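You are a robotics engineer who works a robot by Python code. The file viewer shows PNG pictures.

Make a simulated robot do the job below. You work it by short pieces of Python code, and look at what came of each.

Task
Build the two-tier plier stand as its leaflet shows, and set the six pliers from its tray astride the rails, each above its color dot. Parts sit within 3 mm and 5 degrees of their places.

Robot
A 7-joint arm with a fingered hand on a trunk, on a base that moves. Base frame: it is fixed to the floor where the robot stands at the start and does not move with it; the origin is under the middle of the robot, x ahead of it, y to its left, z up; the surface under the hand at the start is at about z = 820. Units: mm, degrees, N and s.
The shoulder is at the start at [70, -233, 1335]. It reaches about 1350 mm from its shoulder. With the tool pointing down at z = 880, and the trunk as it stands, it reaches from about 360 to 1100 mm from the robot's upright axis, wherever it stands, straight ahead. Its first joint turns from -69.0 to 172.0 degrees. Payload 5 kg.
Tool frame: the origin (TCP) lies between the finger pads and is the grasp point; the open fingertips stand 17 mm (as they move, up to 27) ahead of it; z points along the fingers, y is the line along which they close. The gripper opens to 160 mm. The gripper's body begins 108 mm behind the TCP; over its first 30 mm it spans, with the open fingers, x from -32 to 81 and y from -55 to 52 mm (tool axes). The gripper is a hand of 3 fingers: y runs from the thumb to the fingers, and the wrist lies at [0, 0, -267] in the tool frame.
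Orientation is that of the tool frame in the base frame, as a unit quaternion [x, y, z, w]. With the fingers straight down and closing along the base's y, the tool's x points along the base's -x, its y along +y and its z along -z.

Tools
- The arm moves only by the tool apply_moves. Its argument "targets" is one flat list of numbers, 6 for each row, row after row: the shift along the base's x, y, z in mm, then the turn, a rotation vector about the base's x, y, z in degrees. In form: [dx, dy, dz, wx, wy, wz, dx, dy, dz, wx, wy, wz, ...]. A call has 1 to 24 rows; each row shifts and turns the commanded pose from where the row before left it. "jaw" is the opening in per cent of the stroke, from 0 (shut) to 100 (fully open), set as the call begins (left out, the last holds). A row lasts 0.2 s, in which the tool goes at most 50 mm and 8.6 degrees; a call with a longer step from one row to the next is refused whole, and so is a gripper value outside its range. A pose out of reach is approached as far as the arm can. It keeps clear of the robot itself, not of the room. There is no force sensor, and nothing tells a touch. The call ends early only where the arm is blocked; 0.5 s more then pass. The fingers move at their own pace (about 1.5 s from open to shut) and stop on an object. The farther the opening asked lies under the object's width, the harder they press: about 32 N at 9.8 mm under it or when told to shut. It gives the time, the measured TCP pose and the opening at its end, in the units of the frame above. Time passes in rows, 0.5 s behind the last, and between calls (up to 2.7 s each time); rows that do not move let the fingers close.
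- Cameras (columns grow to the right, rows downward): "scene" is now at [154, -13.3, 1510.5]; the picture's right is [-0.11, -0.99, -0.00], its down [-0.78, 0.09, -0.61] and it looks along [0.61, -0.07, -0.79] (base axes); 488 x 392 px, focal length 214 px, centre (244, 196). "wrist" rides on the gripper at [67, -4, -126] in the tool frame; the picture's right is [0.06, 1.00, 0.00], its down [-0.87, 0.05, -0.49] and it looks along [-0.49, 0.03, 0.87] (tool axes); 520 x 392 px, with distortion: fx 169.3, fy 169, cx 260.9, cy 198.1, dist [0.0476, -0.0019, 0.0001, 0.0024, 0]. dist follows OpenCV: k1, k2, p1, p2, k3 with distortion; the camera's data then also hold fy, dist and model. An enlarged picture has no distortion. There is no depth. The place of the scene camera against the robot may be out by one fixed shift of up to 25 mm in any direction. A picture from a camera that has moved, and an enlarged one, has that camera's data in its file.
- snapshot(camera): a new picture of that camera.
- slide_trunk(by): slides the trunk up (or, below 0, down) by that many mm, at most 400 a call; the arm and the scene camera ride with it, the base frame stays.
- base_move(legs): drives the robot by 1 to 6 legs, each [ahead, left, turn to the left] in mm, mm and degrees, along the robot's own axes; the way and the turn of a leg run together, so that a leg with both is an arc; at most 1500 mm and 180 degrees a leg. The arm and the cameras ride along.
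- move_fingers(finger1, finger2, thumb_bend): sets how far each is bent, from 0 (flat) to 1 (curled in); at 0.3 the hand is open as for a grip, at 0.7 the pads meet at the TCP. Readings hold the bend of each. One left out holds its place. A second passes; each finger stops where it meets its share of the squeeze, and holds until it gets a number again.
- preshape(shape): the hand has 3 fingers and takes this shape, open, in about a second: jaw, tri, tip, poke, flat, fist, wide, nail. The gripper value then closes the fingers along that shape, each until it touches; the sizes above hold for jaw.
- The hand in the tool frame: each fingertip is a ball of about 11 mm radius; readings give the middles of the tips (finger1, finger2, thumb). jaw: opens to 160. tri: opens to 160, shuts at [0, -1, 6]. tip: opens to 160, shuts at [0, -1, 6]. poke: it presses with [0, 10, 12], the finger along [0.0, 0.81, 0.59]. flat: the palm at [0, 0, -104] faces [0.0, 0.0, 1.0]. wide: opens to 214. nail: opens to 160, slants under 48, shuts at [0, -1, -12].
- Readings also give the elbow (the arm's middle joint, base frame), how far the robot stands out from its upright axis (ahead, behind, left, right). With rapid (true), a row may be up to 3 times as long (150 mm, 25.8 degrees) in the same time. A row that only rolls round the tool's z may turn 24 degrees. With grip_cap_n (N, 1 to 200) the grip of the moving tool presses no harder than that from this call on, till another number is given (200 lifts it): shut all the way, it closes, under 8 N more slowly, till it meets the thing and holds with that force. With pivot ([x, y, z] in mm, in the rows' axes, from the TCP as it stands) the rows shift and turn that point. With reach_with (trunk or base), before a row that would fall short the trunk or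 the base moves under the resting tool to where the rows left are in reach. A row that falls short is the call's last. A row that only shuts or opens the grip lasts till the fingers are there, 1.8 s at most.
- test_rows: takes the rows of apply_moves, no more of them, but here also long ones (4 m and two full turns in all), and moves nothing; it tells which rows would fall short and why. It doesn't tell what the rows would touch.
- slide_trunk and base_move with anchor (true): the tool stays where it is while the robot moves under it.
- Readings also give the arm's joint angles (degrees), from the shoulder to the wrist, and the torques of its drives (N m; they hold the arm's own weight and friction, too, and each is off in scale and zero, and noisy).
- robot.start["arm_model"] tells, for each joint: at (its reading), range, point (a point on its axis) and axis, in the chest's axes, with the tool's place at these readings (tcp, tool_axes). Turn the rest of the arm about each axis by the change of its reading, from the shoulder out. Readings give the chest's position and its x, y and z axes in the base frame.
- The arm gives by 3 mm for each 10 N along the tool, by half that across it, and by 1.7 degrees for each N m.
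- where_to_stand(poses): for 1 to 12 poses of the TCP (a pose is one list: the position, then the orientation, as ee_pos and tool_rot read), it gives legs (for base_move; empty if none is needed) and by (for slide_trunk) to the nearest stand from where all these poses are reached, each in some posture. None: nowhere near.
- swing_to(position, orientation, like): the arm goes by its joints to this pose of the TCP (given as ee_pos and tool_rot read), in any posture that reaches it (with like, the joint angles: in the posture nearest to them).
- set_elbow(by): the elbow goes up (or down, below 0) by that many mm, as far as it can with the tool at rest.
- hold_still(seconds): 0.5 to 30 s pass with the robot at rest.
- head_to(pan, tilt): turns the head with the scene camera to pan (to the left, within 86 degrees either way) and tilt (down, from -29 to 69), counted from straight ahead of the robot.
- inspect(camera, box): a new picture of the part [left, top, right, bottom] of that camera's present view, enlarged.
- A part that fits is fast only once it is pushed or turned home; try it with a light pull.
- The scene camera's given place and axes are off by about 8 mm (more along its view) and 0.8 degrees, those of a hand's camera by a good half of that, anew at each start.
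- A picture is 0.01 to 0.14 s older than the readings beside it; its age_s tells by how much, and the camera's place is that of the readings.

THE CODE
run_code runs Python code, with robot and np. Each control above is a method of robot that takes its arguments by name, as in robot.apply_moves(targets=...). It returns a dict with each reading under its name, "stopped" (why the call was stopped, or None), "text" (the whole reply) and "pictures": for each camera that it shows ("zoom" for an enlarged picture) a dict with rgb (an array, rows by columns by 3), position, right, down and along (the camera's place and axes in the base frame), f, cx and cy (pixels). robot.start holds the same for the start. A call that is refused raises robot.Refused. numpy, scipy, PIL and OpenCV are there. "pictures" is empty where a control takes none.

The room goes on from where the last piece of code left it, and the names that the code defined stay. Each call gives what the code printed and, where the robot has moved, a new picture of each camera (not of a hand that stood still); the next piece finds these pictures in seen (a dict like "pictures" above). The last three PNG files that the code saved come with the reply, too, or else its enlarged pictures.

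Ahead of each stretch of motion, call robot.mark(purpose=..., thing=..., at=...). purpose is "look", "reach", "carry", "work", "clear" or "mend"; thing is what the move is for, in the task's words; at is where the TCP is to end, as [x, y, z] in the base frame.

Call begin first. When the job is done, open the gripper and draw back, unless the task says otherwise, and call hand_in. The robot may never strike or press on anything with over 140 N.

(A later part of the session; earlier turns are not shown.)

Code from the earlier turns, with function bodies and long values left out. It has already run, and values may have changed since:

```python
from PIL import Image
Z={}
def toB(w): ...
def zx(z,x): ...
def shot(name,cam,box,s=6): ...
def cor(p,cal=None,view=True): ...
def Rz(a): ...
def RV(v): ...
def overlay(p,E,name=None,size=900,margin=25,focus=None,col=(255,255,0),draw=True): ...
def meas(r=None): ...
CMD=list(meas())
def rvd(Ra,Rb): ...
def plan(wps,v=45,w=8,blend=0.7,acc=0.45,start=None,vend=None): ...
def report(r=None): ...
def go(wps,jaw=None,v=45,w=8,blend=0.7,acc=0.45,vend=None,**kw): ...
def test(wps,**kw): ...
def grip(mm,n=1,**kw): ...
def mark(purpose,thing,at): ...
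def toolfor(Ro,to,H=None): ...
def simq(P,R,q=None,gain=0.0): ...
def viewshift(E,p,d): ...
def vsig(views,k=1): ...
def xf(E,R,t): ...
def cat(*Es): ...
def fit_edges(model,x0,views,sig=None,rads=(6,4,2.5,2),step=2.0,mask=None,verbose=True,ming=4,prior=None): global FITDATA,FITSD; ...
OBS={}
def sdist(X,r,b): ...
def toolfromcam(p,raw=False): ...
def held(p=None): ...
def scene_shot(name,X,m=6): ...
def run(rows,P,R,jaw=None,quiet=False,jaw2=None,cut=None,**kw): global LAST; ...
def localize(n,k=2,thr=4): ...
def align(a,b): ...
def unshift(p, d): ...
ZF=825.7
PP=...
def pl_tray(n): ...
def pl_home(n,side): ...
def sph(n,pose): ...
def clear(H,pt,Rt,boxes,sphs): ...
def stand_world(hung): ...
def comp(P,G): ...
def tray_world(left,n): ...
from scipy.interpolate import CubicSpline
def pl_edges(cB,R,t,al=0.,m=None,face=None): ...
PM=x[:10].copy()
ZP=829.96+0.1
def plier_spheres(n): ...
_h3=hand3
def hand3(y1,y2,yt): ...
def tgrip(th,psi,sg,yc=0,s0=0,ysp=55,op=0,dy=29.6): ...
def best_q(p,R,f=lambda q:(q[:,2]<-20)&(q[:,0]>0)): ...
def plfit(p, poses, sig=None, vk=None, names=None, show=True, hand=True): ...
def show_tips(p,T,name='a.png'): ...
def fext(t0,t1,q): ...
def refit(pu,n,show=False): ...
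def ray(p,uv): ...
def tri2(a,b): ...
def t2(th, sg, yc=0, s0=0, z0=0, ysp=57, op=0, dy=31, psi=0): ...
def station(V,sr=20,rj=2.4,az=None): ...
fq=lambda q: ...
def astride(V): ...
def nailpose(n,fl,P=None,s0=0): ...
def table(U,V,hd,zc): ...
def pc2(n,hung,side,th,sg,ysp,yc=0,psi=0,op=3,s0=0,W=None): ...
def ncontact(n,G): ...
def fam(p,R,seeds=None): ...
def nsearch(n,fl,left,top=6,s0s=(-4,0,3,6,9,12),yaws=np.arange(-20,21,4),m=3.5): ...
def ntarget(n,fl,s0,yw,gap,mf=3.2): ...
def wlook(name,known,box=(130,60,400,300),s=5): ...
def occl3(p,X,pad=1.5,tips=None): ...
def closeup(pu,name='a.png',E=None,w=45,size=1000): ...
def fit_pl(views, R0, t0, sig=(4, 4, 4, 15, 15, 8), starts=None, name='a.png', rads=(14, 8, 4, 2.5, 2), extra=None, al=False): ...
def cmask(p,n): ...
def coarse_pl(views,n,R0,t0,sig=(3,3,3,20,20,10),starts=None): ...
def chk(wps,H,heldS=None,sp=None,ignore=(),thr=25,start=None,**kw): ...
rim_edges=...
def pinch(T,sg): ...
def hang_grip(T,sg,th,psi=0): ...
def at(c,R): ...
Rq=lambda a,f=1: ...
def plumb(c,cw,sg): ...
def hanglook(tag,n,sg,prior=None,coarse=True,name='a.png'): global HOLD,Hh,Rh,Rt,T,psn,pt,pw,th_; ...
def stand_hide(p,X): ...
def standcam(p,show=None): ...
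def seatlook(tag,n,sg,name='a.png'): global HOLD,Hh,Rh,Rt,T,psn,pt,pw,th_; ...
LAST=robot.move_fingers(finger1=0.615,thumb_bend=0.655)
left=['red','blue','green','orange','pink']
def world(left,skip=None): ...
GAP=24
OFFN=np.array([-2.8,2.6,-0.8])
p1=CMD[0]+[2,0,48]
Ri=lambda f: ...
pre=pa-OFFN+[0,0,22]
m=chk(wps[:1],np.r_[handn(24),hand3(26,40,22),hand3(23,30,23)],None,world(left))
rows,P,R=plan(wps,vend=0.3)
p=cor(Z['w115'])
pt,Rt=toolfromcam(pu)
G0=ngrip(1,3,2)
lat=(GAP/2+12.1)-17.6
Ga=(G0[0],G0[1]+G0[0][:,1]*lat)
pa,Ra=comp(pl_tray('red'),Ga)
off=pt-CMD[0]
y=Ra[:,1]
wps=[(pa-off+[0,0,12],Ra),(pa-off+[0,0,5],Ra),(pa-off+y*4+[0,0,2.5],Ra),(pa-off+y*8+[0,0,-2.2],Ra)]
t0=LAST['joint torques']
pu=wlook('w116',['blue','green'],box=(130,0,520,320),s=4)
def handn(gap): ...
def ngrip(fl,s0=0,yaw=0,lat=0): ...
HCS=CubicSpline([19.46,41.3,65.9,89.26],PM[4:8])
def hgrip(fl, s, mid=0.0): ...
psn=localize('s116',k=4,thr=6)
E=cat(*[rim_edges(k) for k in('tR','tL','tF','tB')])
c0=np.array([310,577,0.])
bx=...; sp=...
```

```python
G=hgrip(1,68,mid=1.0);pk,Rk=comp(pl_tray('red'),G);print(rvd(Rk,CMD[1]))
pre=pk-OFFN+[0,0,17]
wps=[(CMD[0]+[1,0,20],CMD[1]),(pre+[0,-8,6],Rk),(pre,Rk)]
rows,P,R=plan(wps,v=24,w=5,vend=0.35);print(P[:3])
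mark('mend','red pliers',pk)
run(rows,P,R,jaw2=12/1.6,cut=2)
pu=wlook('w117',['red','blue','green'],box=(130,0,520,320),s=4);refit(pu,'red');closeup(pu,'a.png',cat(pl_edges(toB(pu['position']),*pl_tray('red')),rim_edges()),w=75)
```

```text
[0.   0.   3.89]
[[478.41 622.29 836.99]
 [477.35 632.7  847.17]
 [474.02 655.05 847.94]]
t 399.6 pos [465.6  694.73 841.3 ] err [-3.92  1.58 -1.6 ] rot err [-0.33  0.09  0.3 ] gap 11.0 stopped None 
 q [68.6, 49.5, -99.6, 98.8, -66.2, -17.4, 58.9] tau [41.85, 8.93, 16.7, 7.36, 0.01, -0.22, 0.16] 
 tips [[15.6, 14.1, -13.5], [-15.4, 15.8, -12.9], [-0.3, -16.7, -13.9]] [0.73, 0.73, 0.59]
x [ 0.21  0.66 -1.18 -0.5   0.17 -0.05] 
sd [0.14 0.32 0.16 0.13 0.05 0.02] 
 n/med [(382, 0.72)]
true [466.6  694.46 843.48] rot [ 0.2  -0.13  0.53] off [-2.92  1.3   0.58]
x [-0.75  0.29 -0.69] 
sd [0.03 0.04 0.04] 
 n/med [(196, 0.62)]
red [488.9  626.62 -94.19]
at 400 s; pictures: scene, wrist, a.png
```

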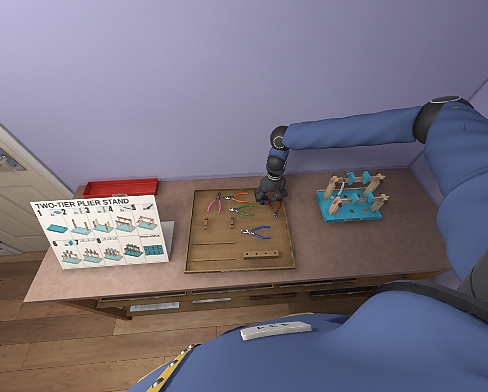

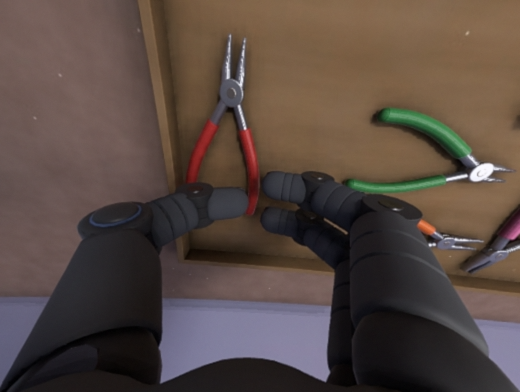

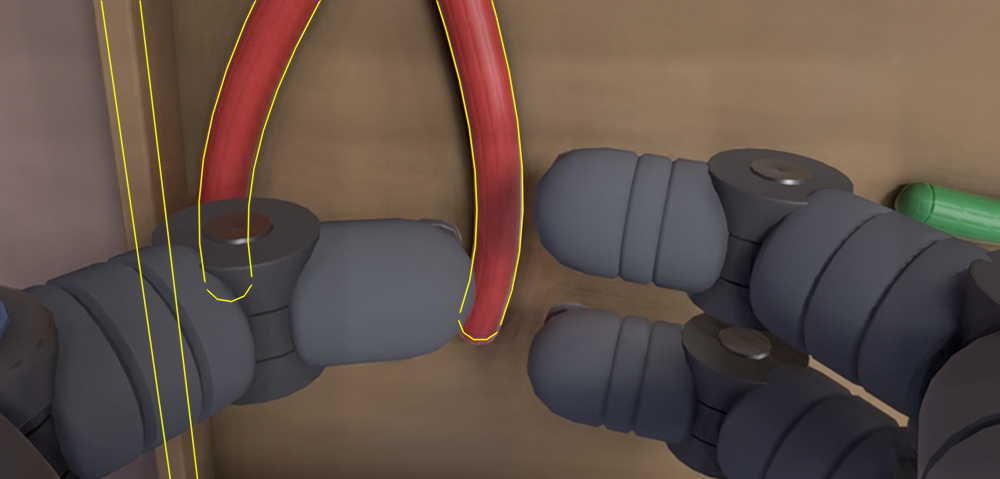

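```python
def flatfit(name,n,show='a.png',w=75):
    pw=cor(Z[name]);pt,Rt=toolfromcam(pw)
    Rp,tp=fit_pl([pw],*pl_tray(n),sig=(3,3,1.2,.25,.25,3),starts=[np.array([a,b,0,0,0,y]) for a,b,y in((0,0,0),(1.5,0,0),(-1.5,0,0),(0,1.5,0),(0,-1.5,0),(0,0,1.5),(0,0,-1.5))],rads=(10,6,4,2.5,2),name=None)
    if show: closeup(pw,show,pl_edges(toB(pw['position']),Rp,tp),w=w)
    print('tool',pt,'off',pt-CMD[0],rvd(Rt,CMD[1]),'plier',tp,np.degrees(np.arctan2(Rp[1,0],Rp[0,0])));return (Rp,tp),pt,Rt
Pl,pt,Rt=flatfit('w117','red');G=hgrip(1,68,mid=0.5);pk,Rk=comp(Pl,G);d=pk-pt;print('to go',d,rvd(Rk,Rt))
T=np.array(LAST['fingertips']);print((T@Rt.T+pk-Pl[1])@Pl[0],[HCS(s) for s in(53,68,83)])
```

```text
fit [-0.71 -0.4   0.5  -0.13 -0.42 -0.54] sd [0.05 0.03 0.28 0.2  0.2  0.05] [(242, 0.49)] 122
tool [466.52 694.07 841.75] off [-3.    0.92 -1.15] [-0.3   0.04  0.48] plier [488.19 626.22 830.56] -94.72429971927374
to go [  0.72   2.02 -16.59] [-0.12  0.11 -1.7 ]
[[-50.6  -38.57   8.48]
 [-81.11 -44.34   7.93]
 [-70.41 -10.14   8.98]] [array(23.96), array(26.76), array(27.04)]
at 400 s; pictures: a.png
```

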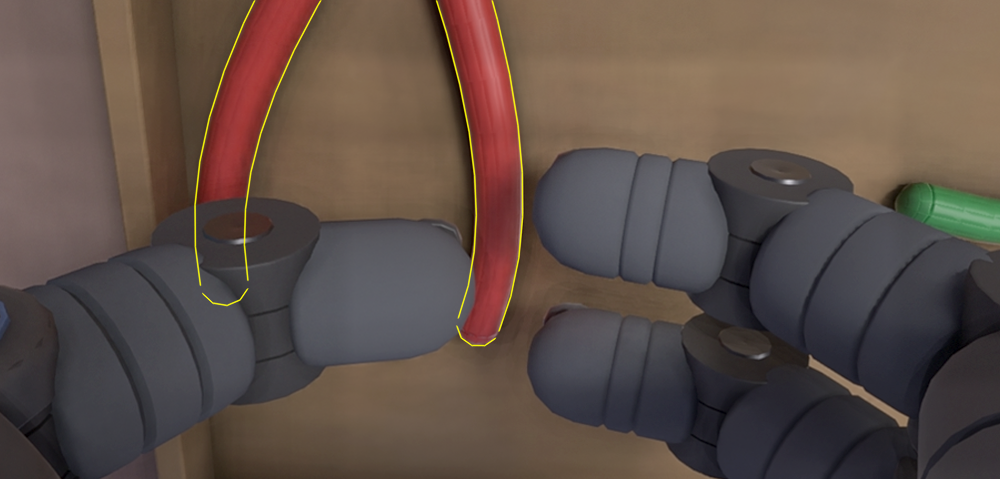

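```python
Rg=RV([0,0,-1.7])@CMD[1];tg=CMD[0]+d+[-0.3,0,-1.8];t0=LAST['joint torques']
go([(tg+[0,0,11],Rg),(tg,Rg)],v=7,vend=0.3);F=fext(t0,LAST['joint torques'],LAST['joint angles']);print('dF',F,'z',meas()[0][2])
Z['w118']=shot('w118','wrist',[130,0,400,300],s=4);Pl,pt,Rt=flatfit('w118','red')
```

```text
t 400.9 pos [466.2  696.25 824.1 ] err [-3.75  1.08 -0.41] rot err [0.14 0.08 0.33] gap 11.4 stopped None 
 q [67.2, 49.0, -99.5, 97.2, -64.7, -18.2, 59.3] tau [39.98, 7.56, 15.03, 5.56, 0.67, -0.28, -0.27] 
 tips [[15.3, 15.3, -11.5], [-15.3, 16.1, -12.2], [-0.2, -17.5, -14.4]] [0.72, 0.72, 0.58]
dF [ 1.29 -1.68  6.61] z 824.1
fit [-1.01  0.07  0.51 -0.12 -0.43 -0.63] sd [0.05 0.03 0.25 0.19 0.19 0.05] [(240, 0.51)] 116
tool [467.49 697.06 824.51] off [-2.46  1.89 -0.  ] [0.1  0.11 0.32] plier [487.89 626.69 830.57] -94.82077698718362
at 401 s; pictures: scene, wrist, a.png
```

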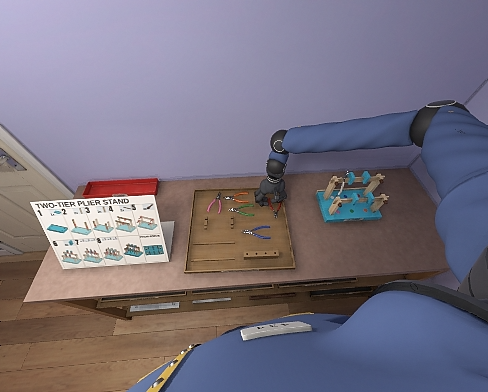

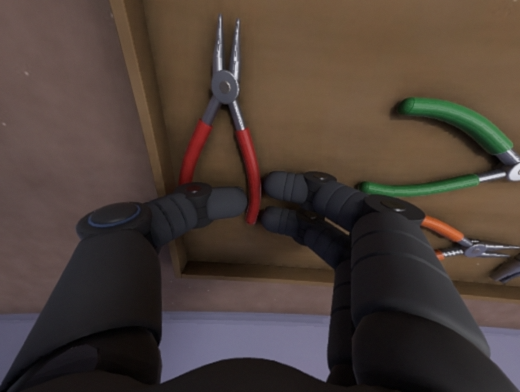

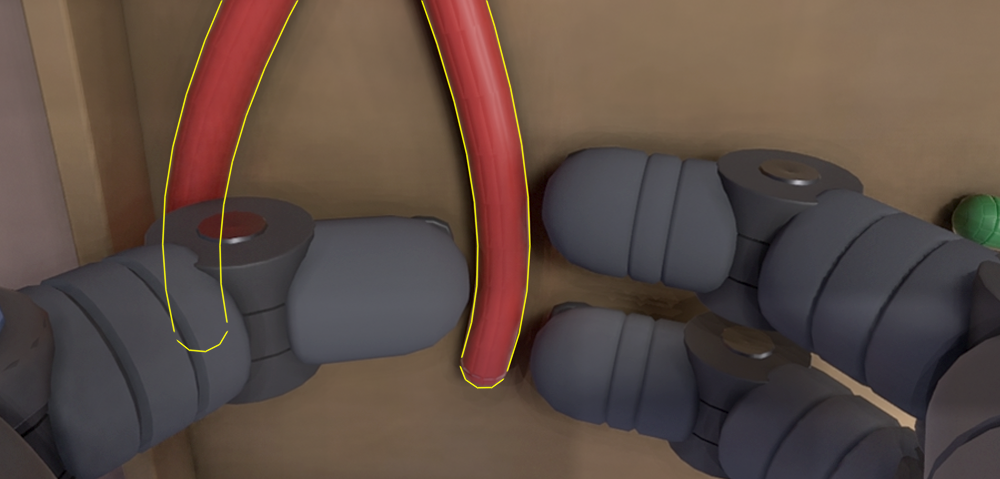

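```python
grip(0,grip_cap_n=14)
mark('carry','red pliers',astride(630)[1])
go([(CMD[0]+[0,0,29],CMD[1])],v=8)
Z['w119']=shot('w119','wrist',[130,0,400,300],s=4);pw=cor(Z['w119']);pt,Rt=toolfromcam(pw)
scene_shot('s119',np.array([[420,570,826],[550,570,826],[420,740,826],[550,740,826],[450,600,900]]),m=25);psn=localize('s119',k=4,thr=6)
R1,t1=coarse_pl([pw,psn],'red',Pl[0],Pl[1]+[0,0,24],sig=(5,5,10,25,15,8),starts=[[0,0,z,r,q,0] for r,z in((-25,-10),(0,0),(-12,-5)) for q in(0,8)])
Rh,th_=fit_pl([pw,psn],R1,t1,sig=(2,2,2,5,4,4),starts=[np.array([0,0,0,r,q,0]) for q in(-1.5,1.5) for r in(-3,3)],rads=(10,6,4,2.5,2),name='a.png')
HOLD=(Rt.T@Rh,Rt.T@(th_-pt));print(Rh,th_,rvd(Rh,Pl[0]));S=sph('red',(Rh,th_));print('lowest',(S[:,2]-S[:,3]).min()-ZF)
```

```text
t 401.6 pos [465.45 697.89 823.7 ] err [-4.49  2.72 -0.81] rot err [0.06 0.22 0.33] gap 2.9 stopped None 
 q [67.2, 49.0, -99.4, 97.1, -64.7, -18.2, 59.2] tau [39.41, 7.3, 14.3, 3.97, -0.59, -0.16, 0.23] 
 tips [[14.7, 10.5, -10.8], [-15.0, 12.0, -12.3], [0.5, -13.1, -13.1]] [0.74, 0.74, 0.61]
t 403.3 pos [465.82 697.54 852.  ] err [-4.12  2.37 -1.51] rot err [0.14 0.08 0.33] gap 1.0 stopped None 
 q [68.6, 50.0, -98.4, 99.6, -67.2, -17.8, 61.0] tau [43.22, 8.2, 15.18, 6.91, 0.18, -0.05, -0.06] 
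 tips [[15.5, 11.0, -11.8], [-15.9, 10.9, -12.6], [0.3, -11.9, -13.3]] [0.74, 0.74, 0.85]
localize s119 17 specks [ 0.68  3.05 -1.28] [-0.01 -0.06 -0.02] med px 0.10
coarse [-2.55 -0.93  4.61 -1.39 -5.46 -1.61] 15.1
fit [ 0.83 -1.54 -5.48 -0.79  6.62  2.1 ] sd [0.05 0.03 0.23 0.22 0.22 0.05] [(194, 0.38), (228, 0.77)] 207
[[-0.08  1.    0.04]
 [-1.   -0.08 -0.02]
 [-0.01 -0.04  1.  ]] [486.17 624.22 853.7 ] [1.39 2.08 0.35]
lowest 23.2551238144805
at 403 s; pictures: scene, wrist, a.png
```

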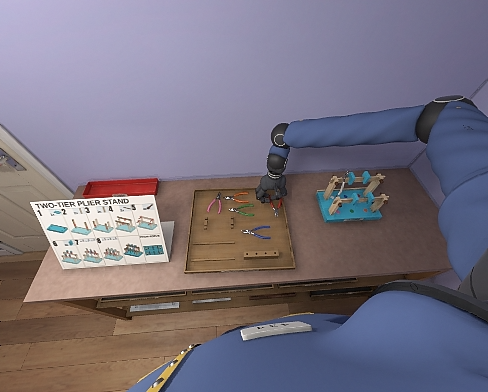

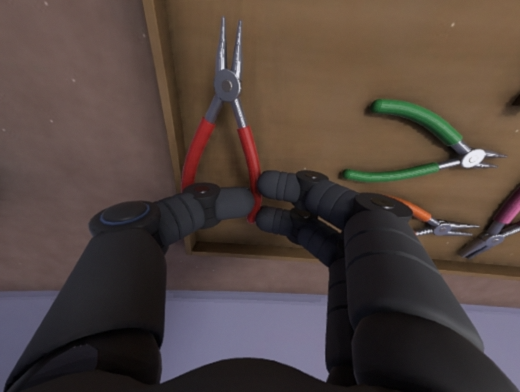

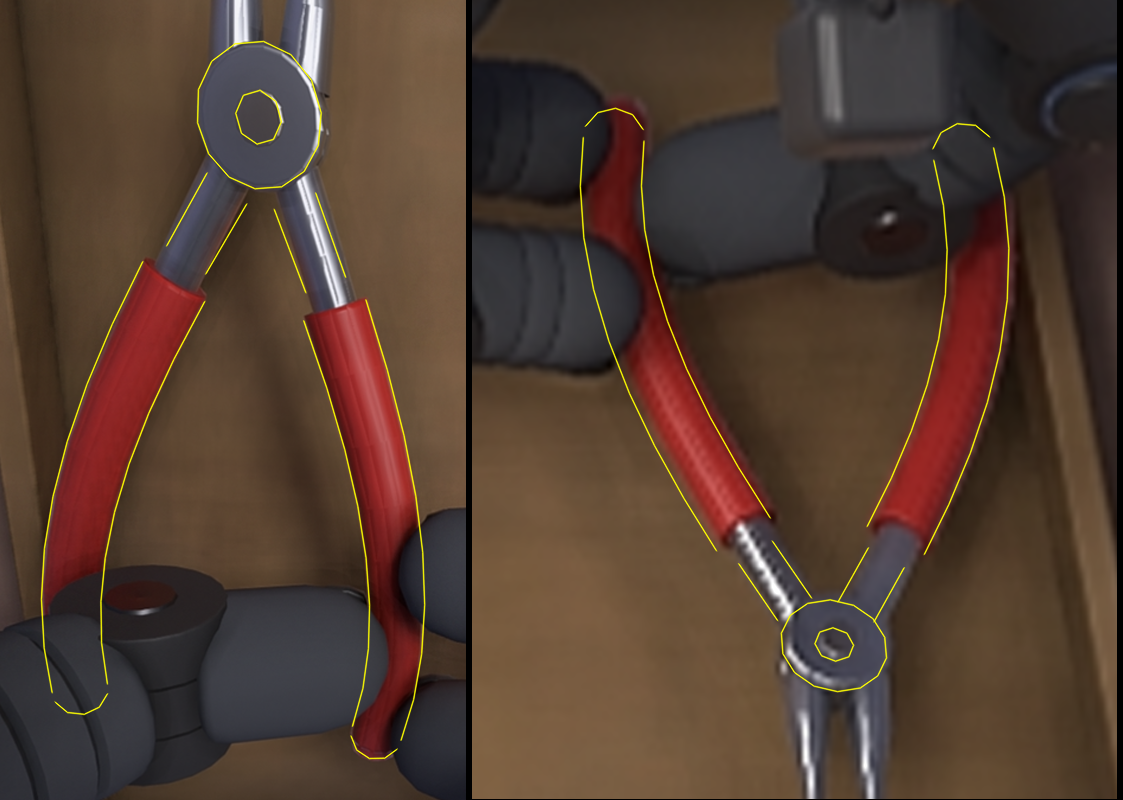

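```python
def rim_pose(k,along,az,inc,roll):
    c,h,Rb=OBS[k];ax=int(np.argmax(h));e=c+Rb[:,ax]*(along-c[ax]);e[2]=841.3
    R=Rz(az)@RV([0,-inc,0])@RV([roll,0,0]);return R,e+R@[6,0,3.9]
def rim_search(n,k,along,az0,sd,HOLD,gaps=(1,10),top=6,rolls=range(-20,21,4)):
    out=[];Hs=[handn(g) for g in gaps];L=plier_spheres(n);hd=L[:,0]<-12;tipi=[np.argmin(L[:,0]+1e3*(L[:,1]*s<0)) for s in(sd,-sd)]
    for dl in range(0,15,2):
        for inc in range(2,14,1):
            for roll in rolls:
                P=rim_pose(k,along,az0-sd*dl,inc,roll);pt,Rt=toolfor(*P,H=HOLD);S=sph(n,P)
                dr=[S[tipi[0],2]-4.5-ZF,S[tipi[1],2]-4.5-819.7]
                if min(dr)<0.5: continue
                c1=sdist(S[hd,:3],S[hd,3],OBS[k]).min()
                if c1<-0.2: continue
                c=min(min(v[0] for v in clear(H,pt,Rt,{k:OBS[k],'f':OBS['trayfloor']},{}).values()) for H in Hs)
                if c>=1.0: out.append((round(dr[0],1),round(dr[1],1),dl,inc,roll,c,round(c1,1)))
    out.sort(key=lambda a:a[0]+a[1]+0.3*a[2]);return out[:top]
for o in rim_search('red','tR',640,-90.6,-1,HOLD,top=10): print([float(v) for v in o])
```

```text
[4.1, 17.4, 10.0, 5.0, 8.0, 1.1, 1.5]
[5.9, 15.6, 12.0, 5.0, 4.0, 1.0, 0.6]
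[4.1, 17.4, 12.0, 5.0, 8.0, 1.9, 0.1]
[5.5, 18.8, 8.0, 4.0, 8.0, 1.4, 2.1]
[5.5, 18.8, 10.0, 4.0, 8.0, 2.3, 1.7]
[7.4, 17.0, 10.0, 4.0, 4.0, 1.6, 1.6]
[5.5, 18.8, 12.0, 4.0, 8.0, 3.0, 0.2]
[9.2, 15.2, 12.0, 4.0, 0.0, 1.3, 0.9]
[7.4, 17.0, 12.0, 4.0, 4.0, 2.1, 0.6]
[5.1, 22.0, 4.0, 3.0, 12.0, 1.3, 2.8]
at 403 s; pictures: none, as the robot has not moved
```

```python
Ps=rim_pose('tR',636,-80.6,4.5,6);ps_,Rs_=toolfor(*Ps);offc=pt-CMD[0];Roff=Rt@CMD[1].T;Rc_=Roff.T@Rs_;hs=sph('red',HOLD)
wps=[(ps_-offc+[-12,0,22],RV(rvd(Rc_,CMD[1])*.7)@CMD[1]),(ps_-offc+[0,0,14],Rc_),(ps_-offc+[0,0,6],Rc_)]
print(ps_,CMD[0]);OFFC=offc
m=chk(wps,handn(1),hs,world(left,'red'),v=14,w=4)
def rim_cam(p,ks,extra=()):
    # camera shift from the rim's edges and pliers lying in the tray
    E0=cat(*[rim_edges(k) for k in ks],*[pl_edges(toB(p['position']),*pl_tray(n)) for n in extra])
    x=fit_edges(lambda x,vi:viewshift(E0,p,x),np.zeros(6),[p],sig=vsig([p],3),rads=(10,6,3,2),ming=2.5,step=1.5,mask=lambda vi,X,uv,I:~occl3(p,X,3),verbose=False)
    print('rimcam',x,len(FITDATA[1][0]),np.median(abs(FITDATA[1][0])));return unshift(p,x)
def rimlook(tag,n,ks,prior=None,box=(100,0,420,330),name='a.png',sig=(.8,.8,.8,3,3,2),starts=None):
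    global pw,pt,Rt,Rh,th_
    Z['w'+tag]=shot('w'+tag,'wrist',list(box),s=4);pw=rim_cam(cor(Z['w'+tag]),ks);pt,Rt=toolfromcam(pw)
    Rh,th_=fit_pl([pw],*(prior or held(pw)),sig=sig,starts=starts,rads=(10,6,4,2.5,2),name=None)
    E=cat(pl_edges(toB(pw['position']),Rh,th_),*[rim_edges(k) for k in ks])
    Image.fromarray(overlay(pw,E,None,1000,focus=np.r_[sph(n,(Rh,th_))[:,:3],th_+np.array([[0,-40,-10],[40,0,0],[-40,0,0],[0,40,0]])],margin=20)).save(name);print('pivot',th_,'off',pt-CMD[0])
if m>3:
    mark('carry','red pliers',ps_);go(wps,v=14,w=4,vend=0.35);rimlook('120','red',['tR']);print(Ps[1],rvd(Ps[0],Rh))
```

```text
[494.75 694.27 833.57] [469.94 695.17 853.51]
7 rows; nearest (mm,row,part): {'tR': (5.2, 7, 99), 'trayfloor': (11.8, 7, 99), 'bench': (17.4, 7, 99)}
t 405.2 pos [494.17 695.16 839.3 ] err [-4.23  1.38 -2.11] rot err [-0.17  0.01  0.27] gap 0.9 stopped None 
 q [74.0, 45.1, -107.4, 95.0, -72.2, -14.2, 50.6] tau [46.73, 6.12, 15.67, 4.83, -0.59, 0.24, 0.12] 
 tips [[15.5, 11.0, -11.8], [-15.9, 10.9, -12.6], [0.3, -11.9, -13.3]] [0.74, 0.74, 0.85]
rimcam [ 2.57 -0.05 -3.65 -0.02 -0.01 -0.38] 148 0.36433859583035244
fit [-0.42 -0.05  0.57 -2.43 -0.59 -0.31] sd [0.11 0.04 0.31 0.18 0.26 0.07] [(181, 0.51)] 92
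pivot [529.04 630.68 856.33] off [-4.94  0.64  2.08]
[530.38 630.33 845.64] [ 1.17 -2.34  0.24]
at 405 s; pictures: scene, wrist, a.png
```

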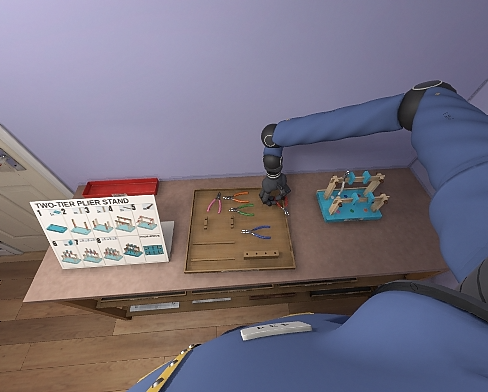

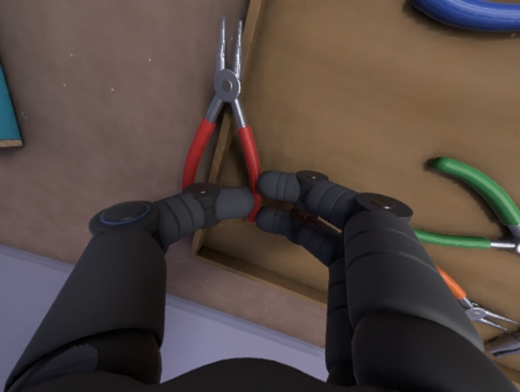

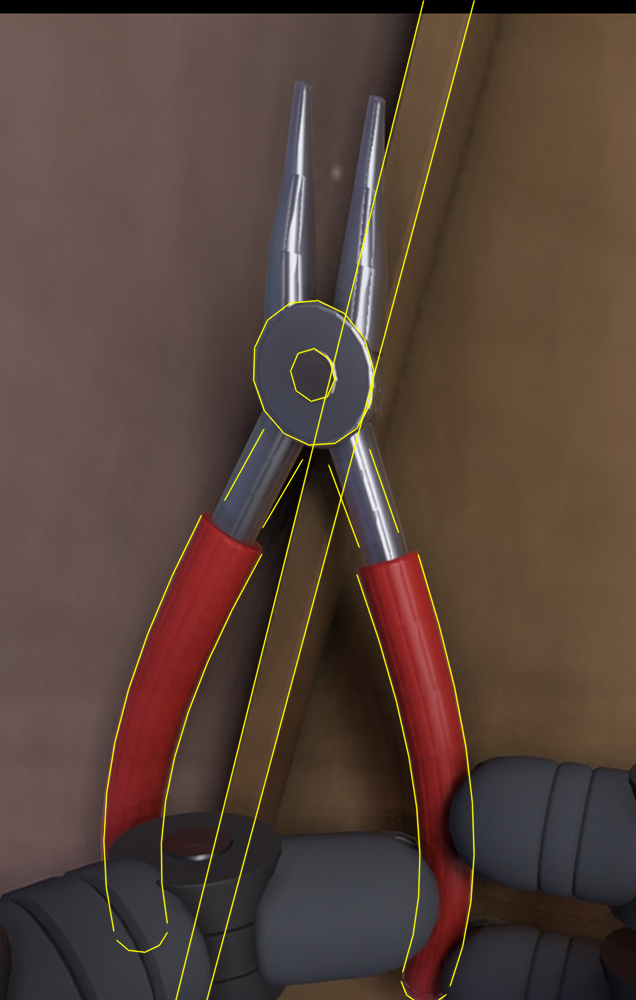

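```python
Z['w120b']=shot('w120b','wrist',[150,0,420,330],s=4);pw=cor(Z['w120b']);pt,Rt=toolfromcam(pw)
Rh,th_=fit_pl([pw],*held(pw),sig=(.8,.8,.8,3,3,2),rads=(10,6,4,2.5,2),name=None);print(th_,pt-CMD[0])
def plocc(p,X,S,pad=1.5):
    c0=toB(p['position']);d=X-c0;L=np.linalg.norm(d,axis=1);d/=L[:,None];C=S[:,:3]-c0;t=d@C.T;pr=np.sqrt(np.maximum((C**2).sum(1)[None]-t*t,0));return ((pr<S[None,:,3]+pad)&(t<L[:,None]+5)).any(1)
def rim_line(p,k,at,S,show='a.png'):
    c,h,Rb=OBS[k];ax=int(np.argmax(h));nrm=Rb[:,1-ax];c0=c+Rb[:,ax]*(at[ax]-c[ax]);E=rim_edges(k);E=E[np.abs(E[:,0,ax]-at[ax])<130]
    M=lambda x,vi:xf(E,Rz(x[1]),c0-Rz(x[1])@c0+nrm*x[0]);best=None
    for s in(-2.5,-1.2,0,1.2,2.5):
        x=fit_edges(M,[s,0],[p],sig=[3,0.6],rads=(6,3,2),ming=1.5,step=1.5,mask=lambda vi,X,uv,I:~(occl3(p,X,3)|plocc(p,X,S)),verbose=False)
        e=FITDATA[1][0];sc=(FITDATA[0][0][4]*np.exp(-(e/0.7)**2)).sum()
        if best is None or sc>best[0]: best=(sc,x,len(e))
    print('rim',best);x=best[1]
    if show: im=overlay(p,M(x,0),None,1100,focus=np.r_[S[:,:3],[c0+Rb[:,ax]*70+[0,0,10],c0-Rb[:,ax]*70+[0,0,10]]],margin=20);Image.fromarray(np.clip(255*(im/255.)**0.7,0,255).astype(np.uint8)).save(show)
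    return nrm*x[0]
dr=rim_line(pw,'tR',th_,sph('red',(Rh,th_)));print('to go',Ps[1]+dr-th_)
```

```text
fit [-0.42 -0.03  0.58 -2.41 -0.61 -0.31] sd [0.11 0.04 0.3  0.18 0.25 0.07] [(183, 0.49)] 96
[531.57 630.38 852.71] [-2.    0.56 -1.59]
rim (np.float64(40.665447278890056), array([ 1.47, -0.37]), 115)
to go [ 0.28 -0.07 -7.07]
at 405 s; pictures: a.png
```

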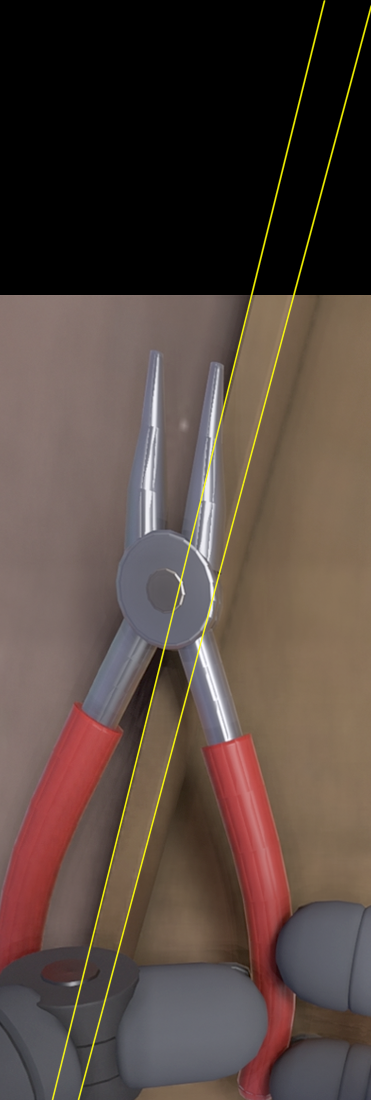

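```python
d=Ps[1]+dr-th_;t0=LAST['joint torques']
go([(CMD[0]+[d[0],0,d[2]-0.3],CMD[1])],v=5,vend=0.3);print('dF',fext(t0,LAST['joint torques'],LAST['joint angles']))
mark('clear','red pliers',CMD[0]+[0,0,30]);grip(11)
def restlook(tag,n,P0,k,box=(130,0,420,330)):
    global pw,pt,Rt,Rh,th_
    Z['w'+tag]=shot('w'+tag,'wrist',list(box),s=4);pw=cor(Z['w'+tag]);pt,Rt=toolfromcam(pw)
    R1,t1=coarse_pl([pw],n,*P0,sig=(2,3,1,5,3,6),starts=[[0,0,0,r,0,y] for r in(0,6) for y in(-5,0,5)])
    Rh,th_=fit_pl([pw],R1,t1,sig=(1.5,1.5,1,3,2,3),starts=[np.array([0,0,0,r,0,y]) for r in(-2,2) for y in(-1.5,0,1.5)],rads=(10,6,4,2.5,2),name='a.png')
    S=sph(n,(Rh,th_));print('pivot',th_,'az',np.degrees(np.arctan2(Rh[1,0],Rh[0,0])),'inc',np.degrees(np.arcsin(Rh[2,0])),'roll',np.degrees(np.arcsin(Rh[2,1])),'tips',(S[:,2]-S[:,3])[[34,61]],'off',pt-CMD[0])
P0=rim_pose('tR',636,-80.6,12.5,-6.5);restlook('121','red',(P0[0],P0[1]+dr),'tR')
```

```text
t 406.4 pos [494.1  693.91 832.  ] err [-4.58  0.13 -2.04] rot err [-0.29  0.02  0.26] gap 1.0 stopped None 
 q [73.4, 44.8, -107.4, 94.4, -71.8, -14.4, 50.2] tau [45.61, 6.54, 15.77, 4.53, -0.28, -0.03, -0.03] 
 tips [[15.5, 11.0, -11.8], [-15.9, 10.9, -12.6], [0.3, -11.9, -13.3]] [0.74, 0.74, 0.85]
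dF [ 0.12 -0.99  2.07]
t 407.3 pos [494.01 693.96 832.  ] err [-4.67  0.18 -2.04] rot err [-0.17  0.01  0.27] gap 9.2 stopped None 
 q [73.4, 44.8, -107.4, 94.4, -71.8, -14.4, 50.2] tau [46.71, 6.47, 14.5, 3.75, -0.37, -0.12, 0.02] 
 tips [[14.7, 14.7, -12.0], [-15.6, 15.7, -12.0], [0.2, -16.2, -13.6]] [0.72, 0.72, 0.58]
coarse [-0.03  2.58 -0.02  2.58 -0.4   1.95] 5.5
fit [-0.89 -1.19  1.94 -3.35 -1.4  -0.71] sd [0.12 0.03 0.31 0.13 0.22 0.11] [(237, 0.47)] 144
pivot [531.65 632.48 848.3 ] az -79.15086224940488 inc 14.18581743196497 roll -7.344978298100734 tips [825.42 818.68] off [-4.16  1.86 -2.54]
at 407 s; pictures: scene, wrist, a.png
```

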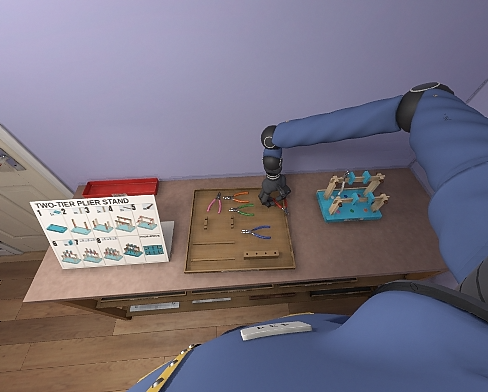

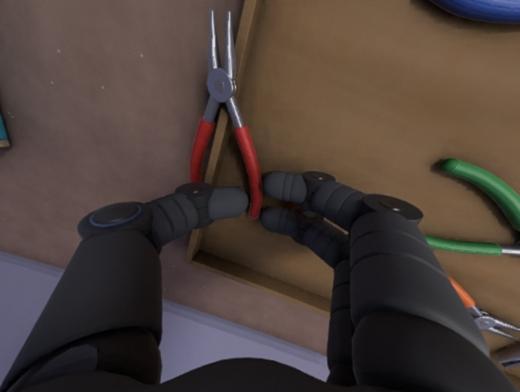

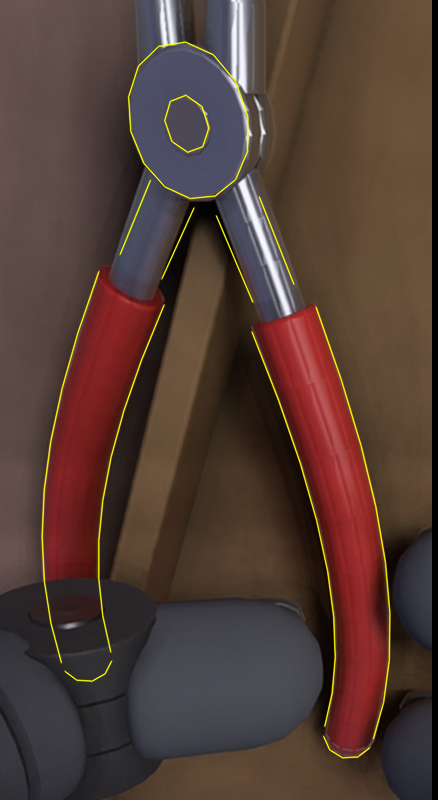

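```python
PS=(Rh,th_+[0,0.3,-0.3]);left=['blue','green','orange','pink'];OFFC=np.array([-3,2.,-1.5])
G,H=t2(45,-1,op=8,z0=0.3,s0=1.5,ysp=59,dy=29.5);pk,Rk=comp(PS,G);print(pk,best_q(pk,Rk))
sp=world(left);print(list(clear(H,pk,Rk,OBS,sp).items())[:4]);sp['red']=sph('red',PS)
pre=pk-OFFC+[0,0,25]
wps=[(CMD[0]+[0,0,42],CMD[1]),(pre+[-4,12,12],RV(rvd(Rk,CMD[1])*0.75)@CMD[1]),(pre,Rk)]
m1=chk(wps[1:],hand3(59,59,59),None,sp,start=wps[0]);m2=chk(wps[:1],handn(9),None,sp);t=test(wps)
rows,P,R=plan(wps,vend=0.4);print(P[:3],simq(P,R,gain=0.05)[-1])
```

```text
[535.66 635.17 856.26] (25, [1, 64, -36, 119, -30, -45, 37])
[('bench', (8.7, 43)), ('tR', (11.0, 1)), ('trayfloor', (13.4, 41)), ('blue', (76.3, 1))]
9 rows; nearest (mm,row,part): {'trayfloor': (20.3, 0.25, 42), 'bench': (21.0, 9, 43)}
3 rows; nearest (mm,row,part): {'tR': (3.1, 0.25, 3), 'red': (3.3, 0.25, 1), 'trayfloor': (8.0, 0.25, 2), 'bench': (13.6, 0.25, 2)}
10 rows: every row is in reach
fingertips at the last pose, as now bent (base frame): [[800.0, -111.0, 891.0], [827.0, -106.0, 903.0], [822.0, -138.0, 886.0]]
[[498.68 693.78 852.48]
 [500.93 690.74 876.57]
 [507.41 681.98 880.58]] [  57.12   72.72 -103.33  122.06  -17.35  -42.78   52.59    1.   1407.57]
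at 407 s; pictures: scene, wrist
```

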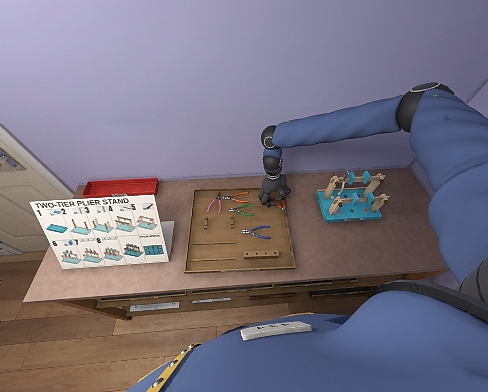

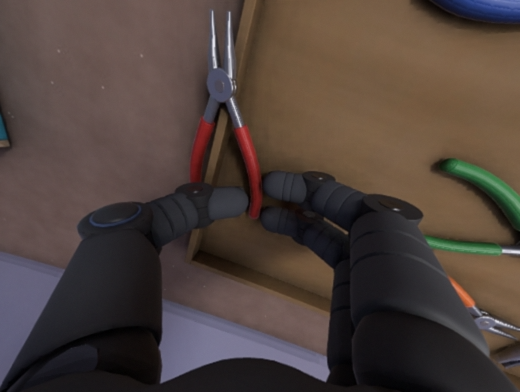

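```python
mark('reach','red pliers',pk)
run(rows,P,R,jaw2=96/1.6,cut=2,grip_cap_n=14)
LAST=robot.move_fingers(finger1=0.645,thumb_bend=0.645);report()
def tlook(tag,n,P0,G,name='a.png',sig=(1.5,1.5,1.5,.7,.7,.7)):
    global pw,pt,Rt,Rh,th_,T
    Z['w'+tag]=shot('w'+tag,'wrist',[150,80,400,330],s=5);pw=cor(Z['w'+tag]);pt,Rt=toolfromcam(pw)
    Rh,th_=fit_pl([pw],*P0,sig=sig,starts=[np.array([a,b,c,0,0,0]) for a,b,c in((0,0,0),(1.5,0,0),(-1.5,0,0),(0,1.5,1),(0,-1.5,-1),(0,0,1.5),(0,0,-1.5))],rads=(10,6,4,2.5,2),name=None)
    T=np.array(LAST['fingertips']);pk,Rk=comp((Rh,th_),G);print('off',pt-CMD[0],'pivot',th_,'to go',pk-pt,rvd(Rk,Rt),'\ntips',((T@Rt.T+pt-th_)@Rh).round(1).tolist())
    im=overlay(pw,pl_edges(toB(pw['position']),Rh,th_),None,900,focus=np.r_[sph(n,(Rh,th_))[:,:3],np.array([[0,-35,5],[0,35,5],[25,0,5]])@Rt.T+pt],margin=25);Image.fromarray(np.clip(255*(im/255.)**0.75,0,255).astype(np.uint8)).save(name)
    return pk-pt
d=tlook('122','red',PS,G)
```

```text
t 410.1 pos [534.33 634.69 881.  ] err [-4.33  1.52 -1.76] rot err [ 0.01 -0.56  0.29] gap 95.3 stopped None 
 q [57.9, 71.9, -104.1, 122.3, -18.0, -44.1, 53.1] tau [23.88, 19.06, 12.24, 11.31, 1.92, -0.23, -0.01] 
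 tips [[14.8, 57.5, 7.3], [-15.6, 57.6, 5.9], [0.1, -60.1, 4.6]] [0.46, 0.46, 0.47]
t 411.4 pos [534.14 634.58 880.7 ] err [-4.52  1.41 -2.06] rot err [ 0.05 -0.46  0.31] gap 45.5 stopped None 
 q [57.8, 72.0, -104.1, 122.3, -17.5, -44.1, 52.8] tau [24.65, 15.89, 13.76, 9.19, 2.15, -0.21, 0.05] 
 tips [[14.9, 33.7, 6.3], [-15.6, 57.6, 5.9], [0.3, -25.5, 4.7]] [0.58, 0.46, 0.63]
fit [ 0.43 -1.17 -0.51  0.92  0.7   0.35] sd [0.06 0.2  0.2  0.13 0.06 0.06] [(260, 0.49)] 161
off [-3.67  0.75 -1.64] pivot [532.08 631.61 847.49] to go [  0.97  -0.02 -25.29] [ 0.85 -0.13  0.15] 
tips [[0.5, -37.5, 30.7], [-26.4, -44.7, 57.6], [11.2, 21.9, 21.3]]
at 411 s; pictures: scene, wrist, a.png
```

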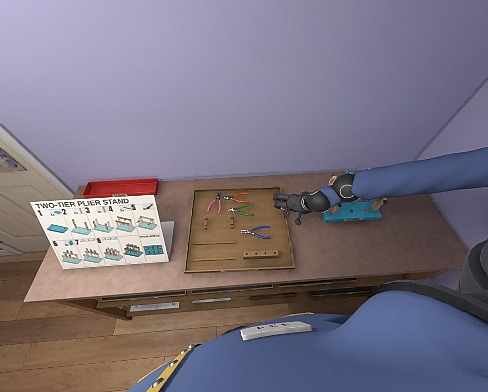

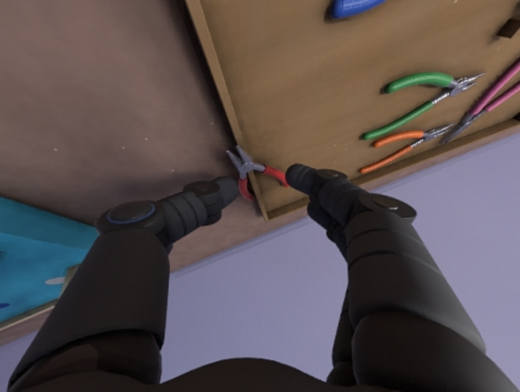

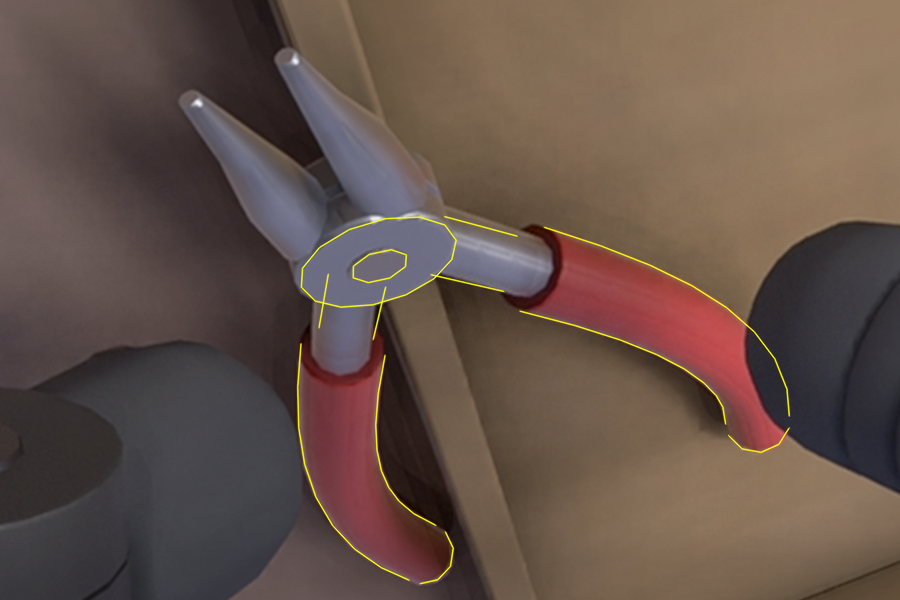

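```python
tg=CMD[0]+d
go([(tg+[0,0,9],CMD[1]),(tg,CMD[1])],v=11,vend=0.3)
d=tlook('123','red',(Rh,th_),G)
```

```text
t 412.7 pos [535.76 634.15 856.9 ] err [-3.88  1.   -0.56] rot err [ 0.18 -0.5   0.3 ] gap 34.3 stopped None 
 q [56.4, 70.6, -105.7, 119.9, -13.3, -43.5, 50.2] tau [25.58, 18.95, 13.39, 9.03, 1.98, -0.25, -0.1] 
 tips [[14.1, 23.3, 6.2], [-15.6, 57.6, 5.9], [-0.4, -23.7, 4.8]] [0.64, 0.46, 0.64]
fit [-0.24  1.52 -0.59  0.13  0.25  0.31] sd [0.06 0.22 0.16 0.09 0.05 0.06] [(235, 0.46)] 143
off [-3.4   1.24 -1.94] pivot [531.84 633.13 846.89] to go [-0.51  1.01 -0.28] [ 0.99 -0.25  0.4 ] 
tips [[-1.2, -23.7, 3.6], [-31.2, -40.4, 33.4], [5.7, 24.7, -2.1]]
at 413 s; pictures: scene, wrist, a.png
```

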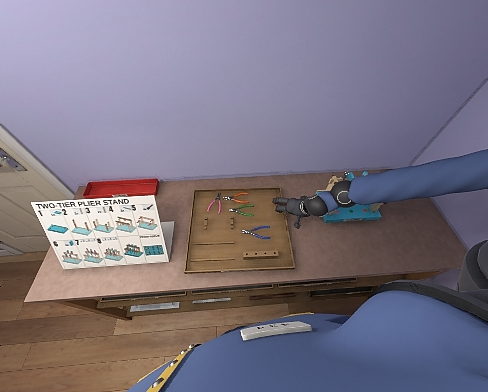

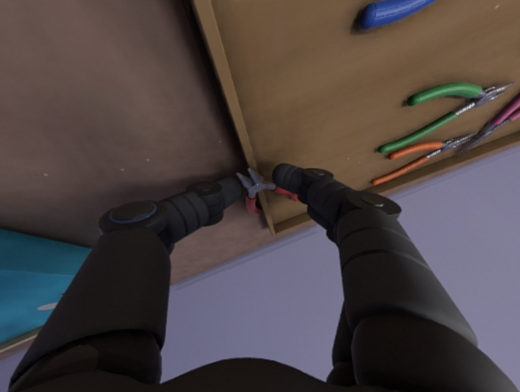

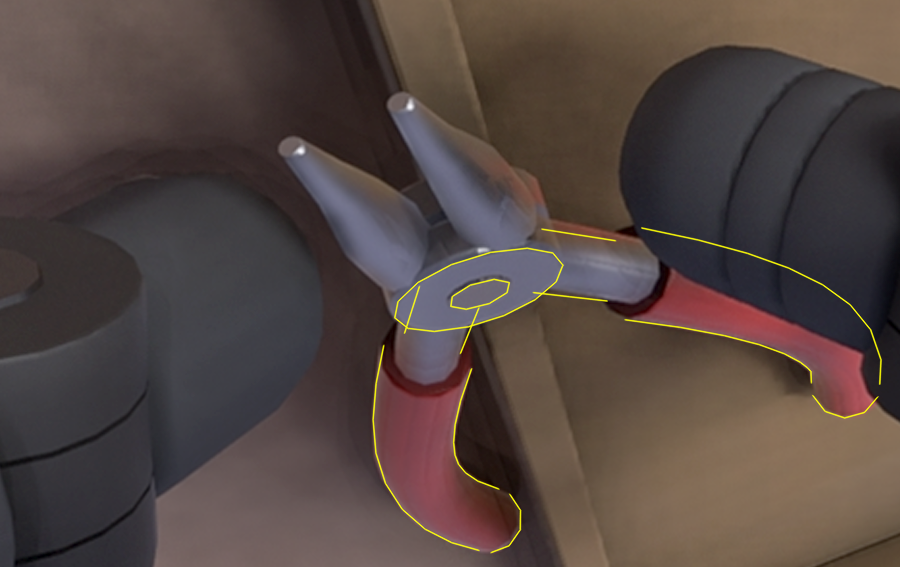

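```python
LAST=robot.move_fingers(finger1=0.72,thumb_bend=0.69);report()
d=tlook('124','red',(Rh,th_),G,sig=(1.5,1.5,1.5,4,3,3))
def carry_plan(n,sg,th_end,side=1,hov=112,via=None,pitch=None,psi=0):
    # arc over the handle tips, then the way to the hover above the place
    m_,ct=pinch(T,sg);c0=pt+Rt@m_;offc=pt-CMD[0];Roff=Rt@CMD[1].T
    q=th_+Rh@[-88.5,0,0];a=(th_-q);L=np.linalg.norm(a);hdir=np.array([a[0],a[1],0]);hdir/=np.linalg.norm(hdir);i0=np.degrees(np.arcsin(a[2]/L))
    ax=np.cross(hdir,[0,0,1]);cw=Rt@ct;lev=rvd(align(cw,np.array([cw[0],cw[1],0])/np.hypot(cw[0],cw[1])),np.eye(3))
    Gh=hang_grip(T,sg,th_end,psi);Gh=(Gh[0],Gh[1]+[3,0,0]);pp,Rp=comp(pl_home(n,side),Gh)
    at=lambda c,R:(np.array(c,float)-R@m_-offc,Roff.T@R)
    hz=np.array([cw[0],cw[1],0]);hz/=np.linalg.norm(hz);hz*=np.sign(hz@ax)
    Rq=lambda f:RV(hz*pitch*f)@RV(lev*f)@Rt;W=[]
    for inc,up,f in((35,0,.3),(55,0,.58),(72,5,.8),(82,20,.95),(88,48,1)):
        W.append(at(q+(c0-th_)+L*(hdir*np.cos(np.radians(inc))+np.array([0,0,np.sin(np.radians(inc))]))+[0,0,up],Rq(f)))
    R1=Rq(1);rv=rvd(Rp,R1);ch=pp+Rp@m_+[0,0,hov];offs=np.array([-3.7,1.4,-2.2])
    W2=[(np.array(c,float)-(RV(rv*f)@R1)@m_-offs,Roff.T@RV(rv*f)@R1) for c,f in via(W[-1][0]+offc+R1@m_,ch)+[(ch,1)]]
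    print('turn after arc',rv,'lean at end',Rp[:,2]);return W,W2,pp,Rp,Gh
via=lambda a,b:[(a+[25,-15,60],.15),(np.array([700,650,b[2]+12]),.6),(np.array([b[0]-75,645,b[2]+12]),.92),(b+[-15,-15,4],1)]
W1,W2,pp,Rp,Gh=carry_plan('red',-1,78,via=via,pitch=40)
Hh=hand3(T[0,1],T[1,1],-T[2,1]);hsn=sph('red',(Gh[0].T,-Gh[0].T@Gh[1]))
chk(W2,Hh,hsn,world(left),start=W1[-1],v=30,w=6,thr=45);chk(W1,Hh,None,world(left),v=30,w=6);t=test(W1+W2,v=30,w=6)
rows,P,R=plan(W1+W2,v=30,w=6);print(simq(P,R,gain=0.05)[::3]);print(list(clear(Hh,pp,Rp,*stand_world(['white'])).items())[:3])
```

```text
t 414.0 pos [535.74 633.93 856.7 ] err [-3.9   0.78 -0.76] rot err [ 0.05 -0.68  0.14] gap 17.7 stopped None 
 q [56.3, 70.5, -105.7, 119.9, -13.4, -43.6, 50.3] tau [25.59, 16.17, 14.28, 12.66, 1.87, 0.18, 0.02] 
 tips [[15.1, 15.5, 7.1], [-15.6, 57.6, 5.9], [0.4, -12.9, 5.4]] [0.67, 0.46, 0.7]
fit [-2.34 -2.52  2.97  6.12  0.77 -2.88] sd [0.07 0.47 0.33 0.24 0.08 0.07] [(146, 0.32)] 101
off [-3.49  1.02 -2.17] pivot [529.5  630.61 849.86] to go [-3.68 -1.65  3.36] [ 2.71 -6.65 -0.97] 
tips [[-0.4, -14.6, -1.1], [-32.3, -35.5, 34.4], [-1.0, 17.4, -3.7]]
turn after arc [ -2.34   1.99 -97.59] lean at end [-0.21  0.05 -0.98]
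20 rows; nearest (mm,row,part): {'h_white': (16.3, 14.25, 99), 'sdiv11': (17.8, 18, 99), 'sdiv-11': (24.0, 15.5, 99), 'tR': (31.4, 0.25, 99), 'srail1': (34.4, 18.5, 99), 'post11': (40.3, 20, 99), 'spin3': (41.1, 20, 99), 'post-11': (42.5, 12.5, 99), 'spin2': (44.3, 13, 99)}
9 rows; nearest (mm,row,part): {'tR': (4.5, 0.25, 1), 'trayfloor': (12.4, 0.25, 41), 'bench': (13.7, 0.25, 43)}
27 rows: every row is in reach
fingertips at the last pose, as now bent (base frame): [[1083.0, -391.0, 1119.0], [1129.0, -416.0, 1111.0], [1057.0, -409.0, 1119.0]]
[[  57.95   70.54 -103.99  119.29  -21.07  -41.01   55.71    1.   1402.16]
 [  67.76   64.98  -98.39  113.19  -54.91  -24.14   75.3     1.   1419.95]
 [  77.79   55.59 -100.99   98.67  -71.99   -2.37   76.67    1.   1447.51]
 [  89.54   58.44 -108.84  102.13  -72.82    6.06   89.11    1.   1513.23]
 [  96.84   67.2  -112.63  107.46  -72.59    8.62  103.52    1.   1543.01]
 [ 104.38   76.42 -115.44  110.98  -74.77   10.07  116.04    1.   1552.62]
 [ 111.21   84.99 -117.68  111.47  -78.06   10.1   126.48    1.   1540.54]
 [ 109.24   92.01 -113.27  108.45  -79.84    8.56  134.96    1.   1517.77]
 [ 100.06   93.19 -104.85   99.55  -78.54    9.15  137.7     1.   1518.26]]
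[('srail1', (8.1, 1)), ('spin3', (9.9, 2)), ('post11', (14.4, 2))]
at 414 s; pictures: scene, wrist, a.png
```

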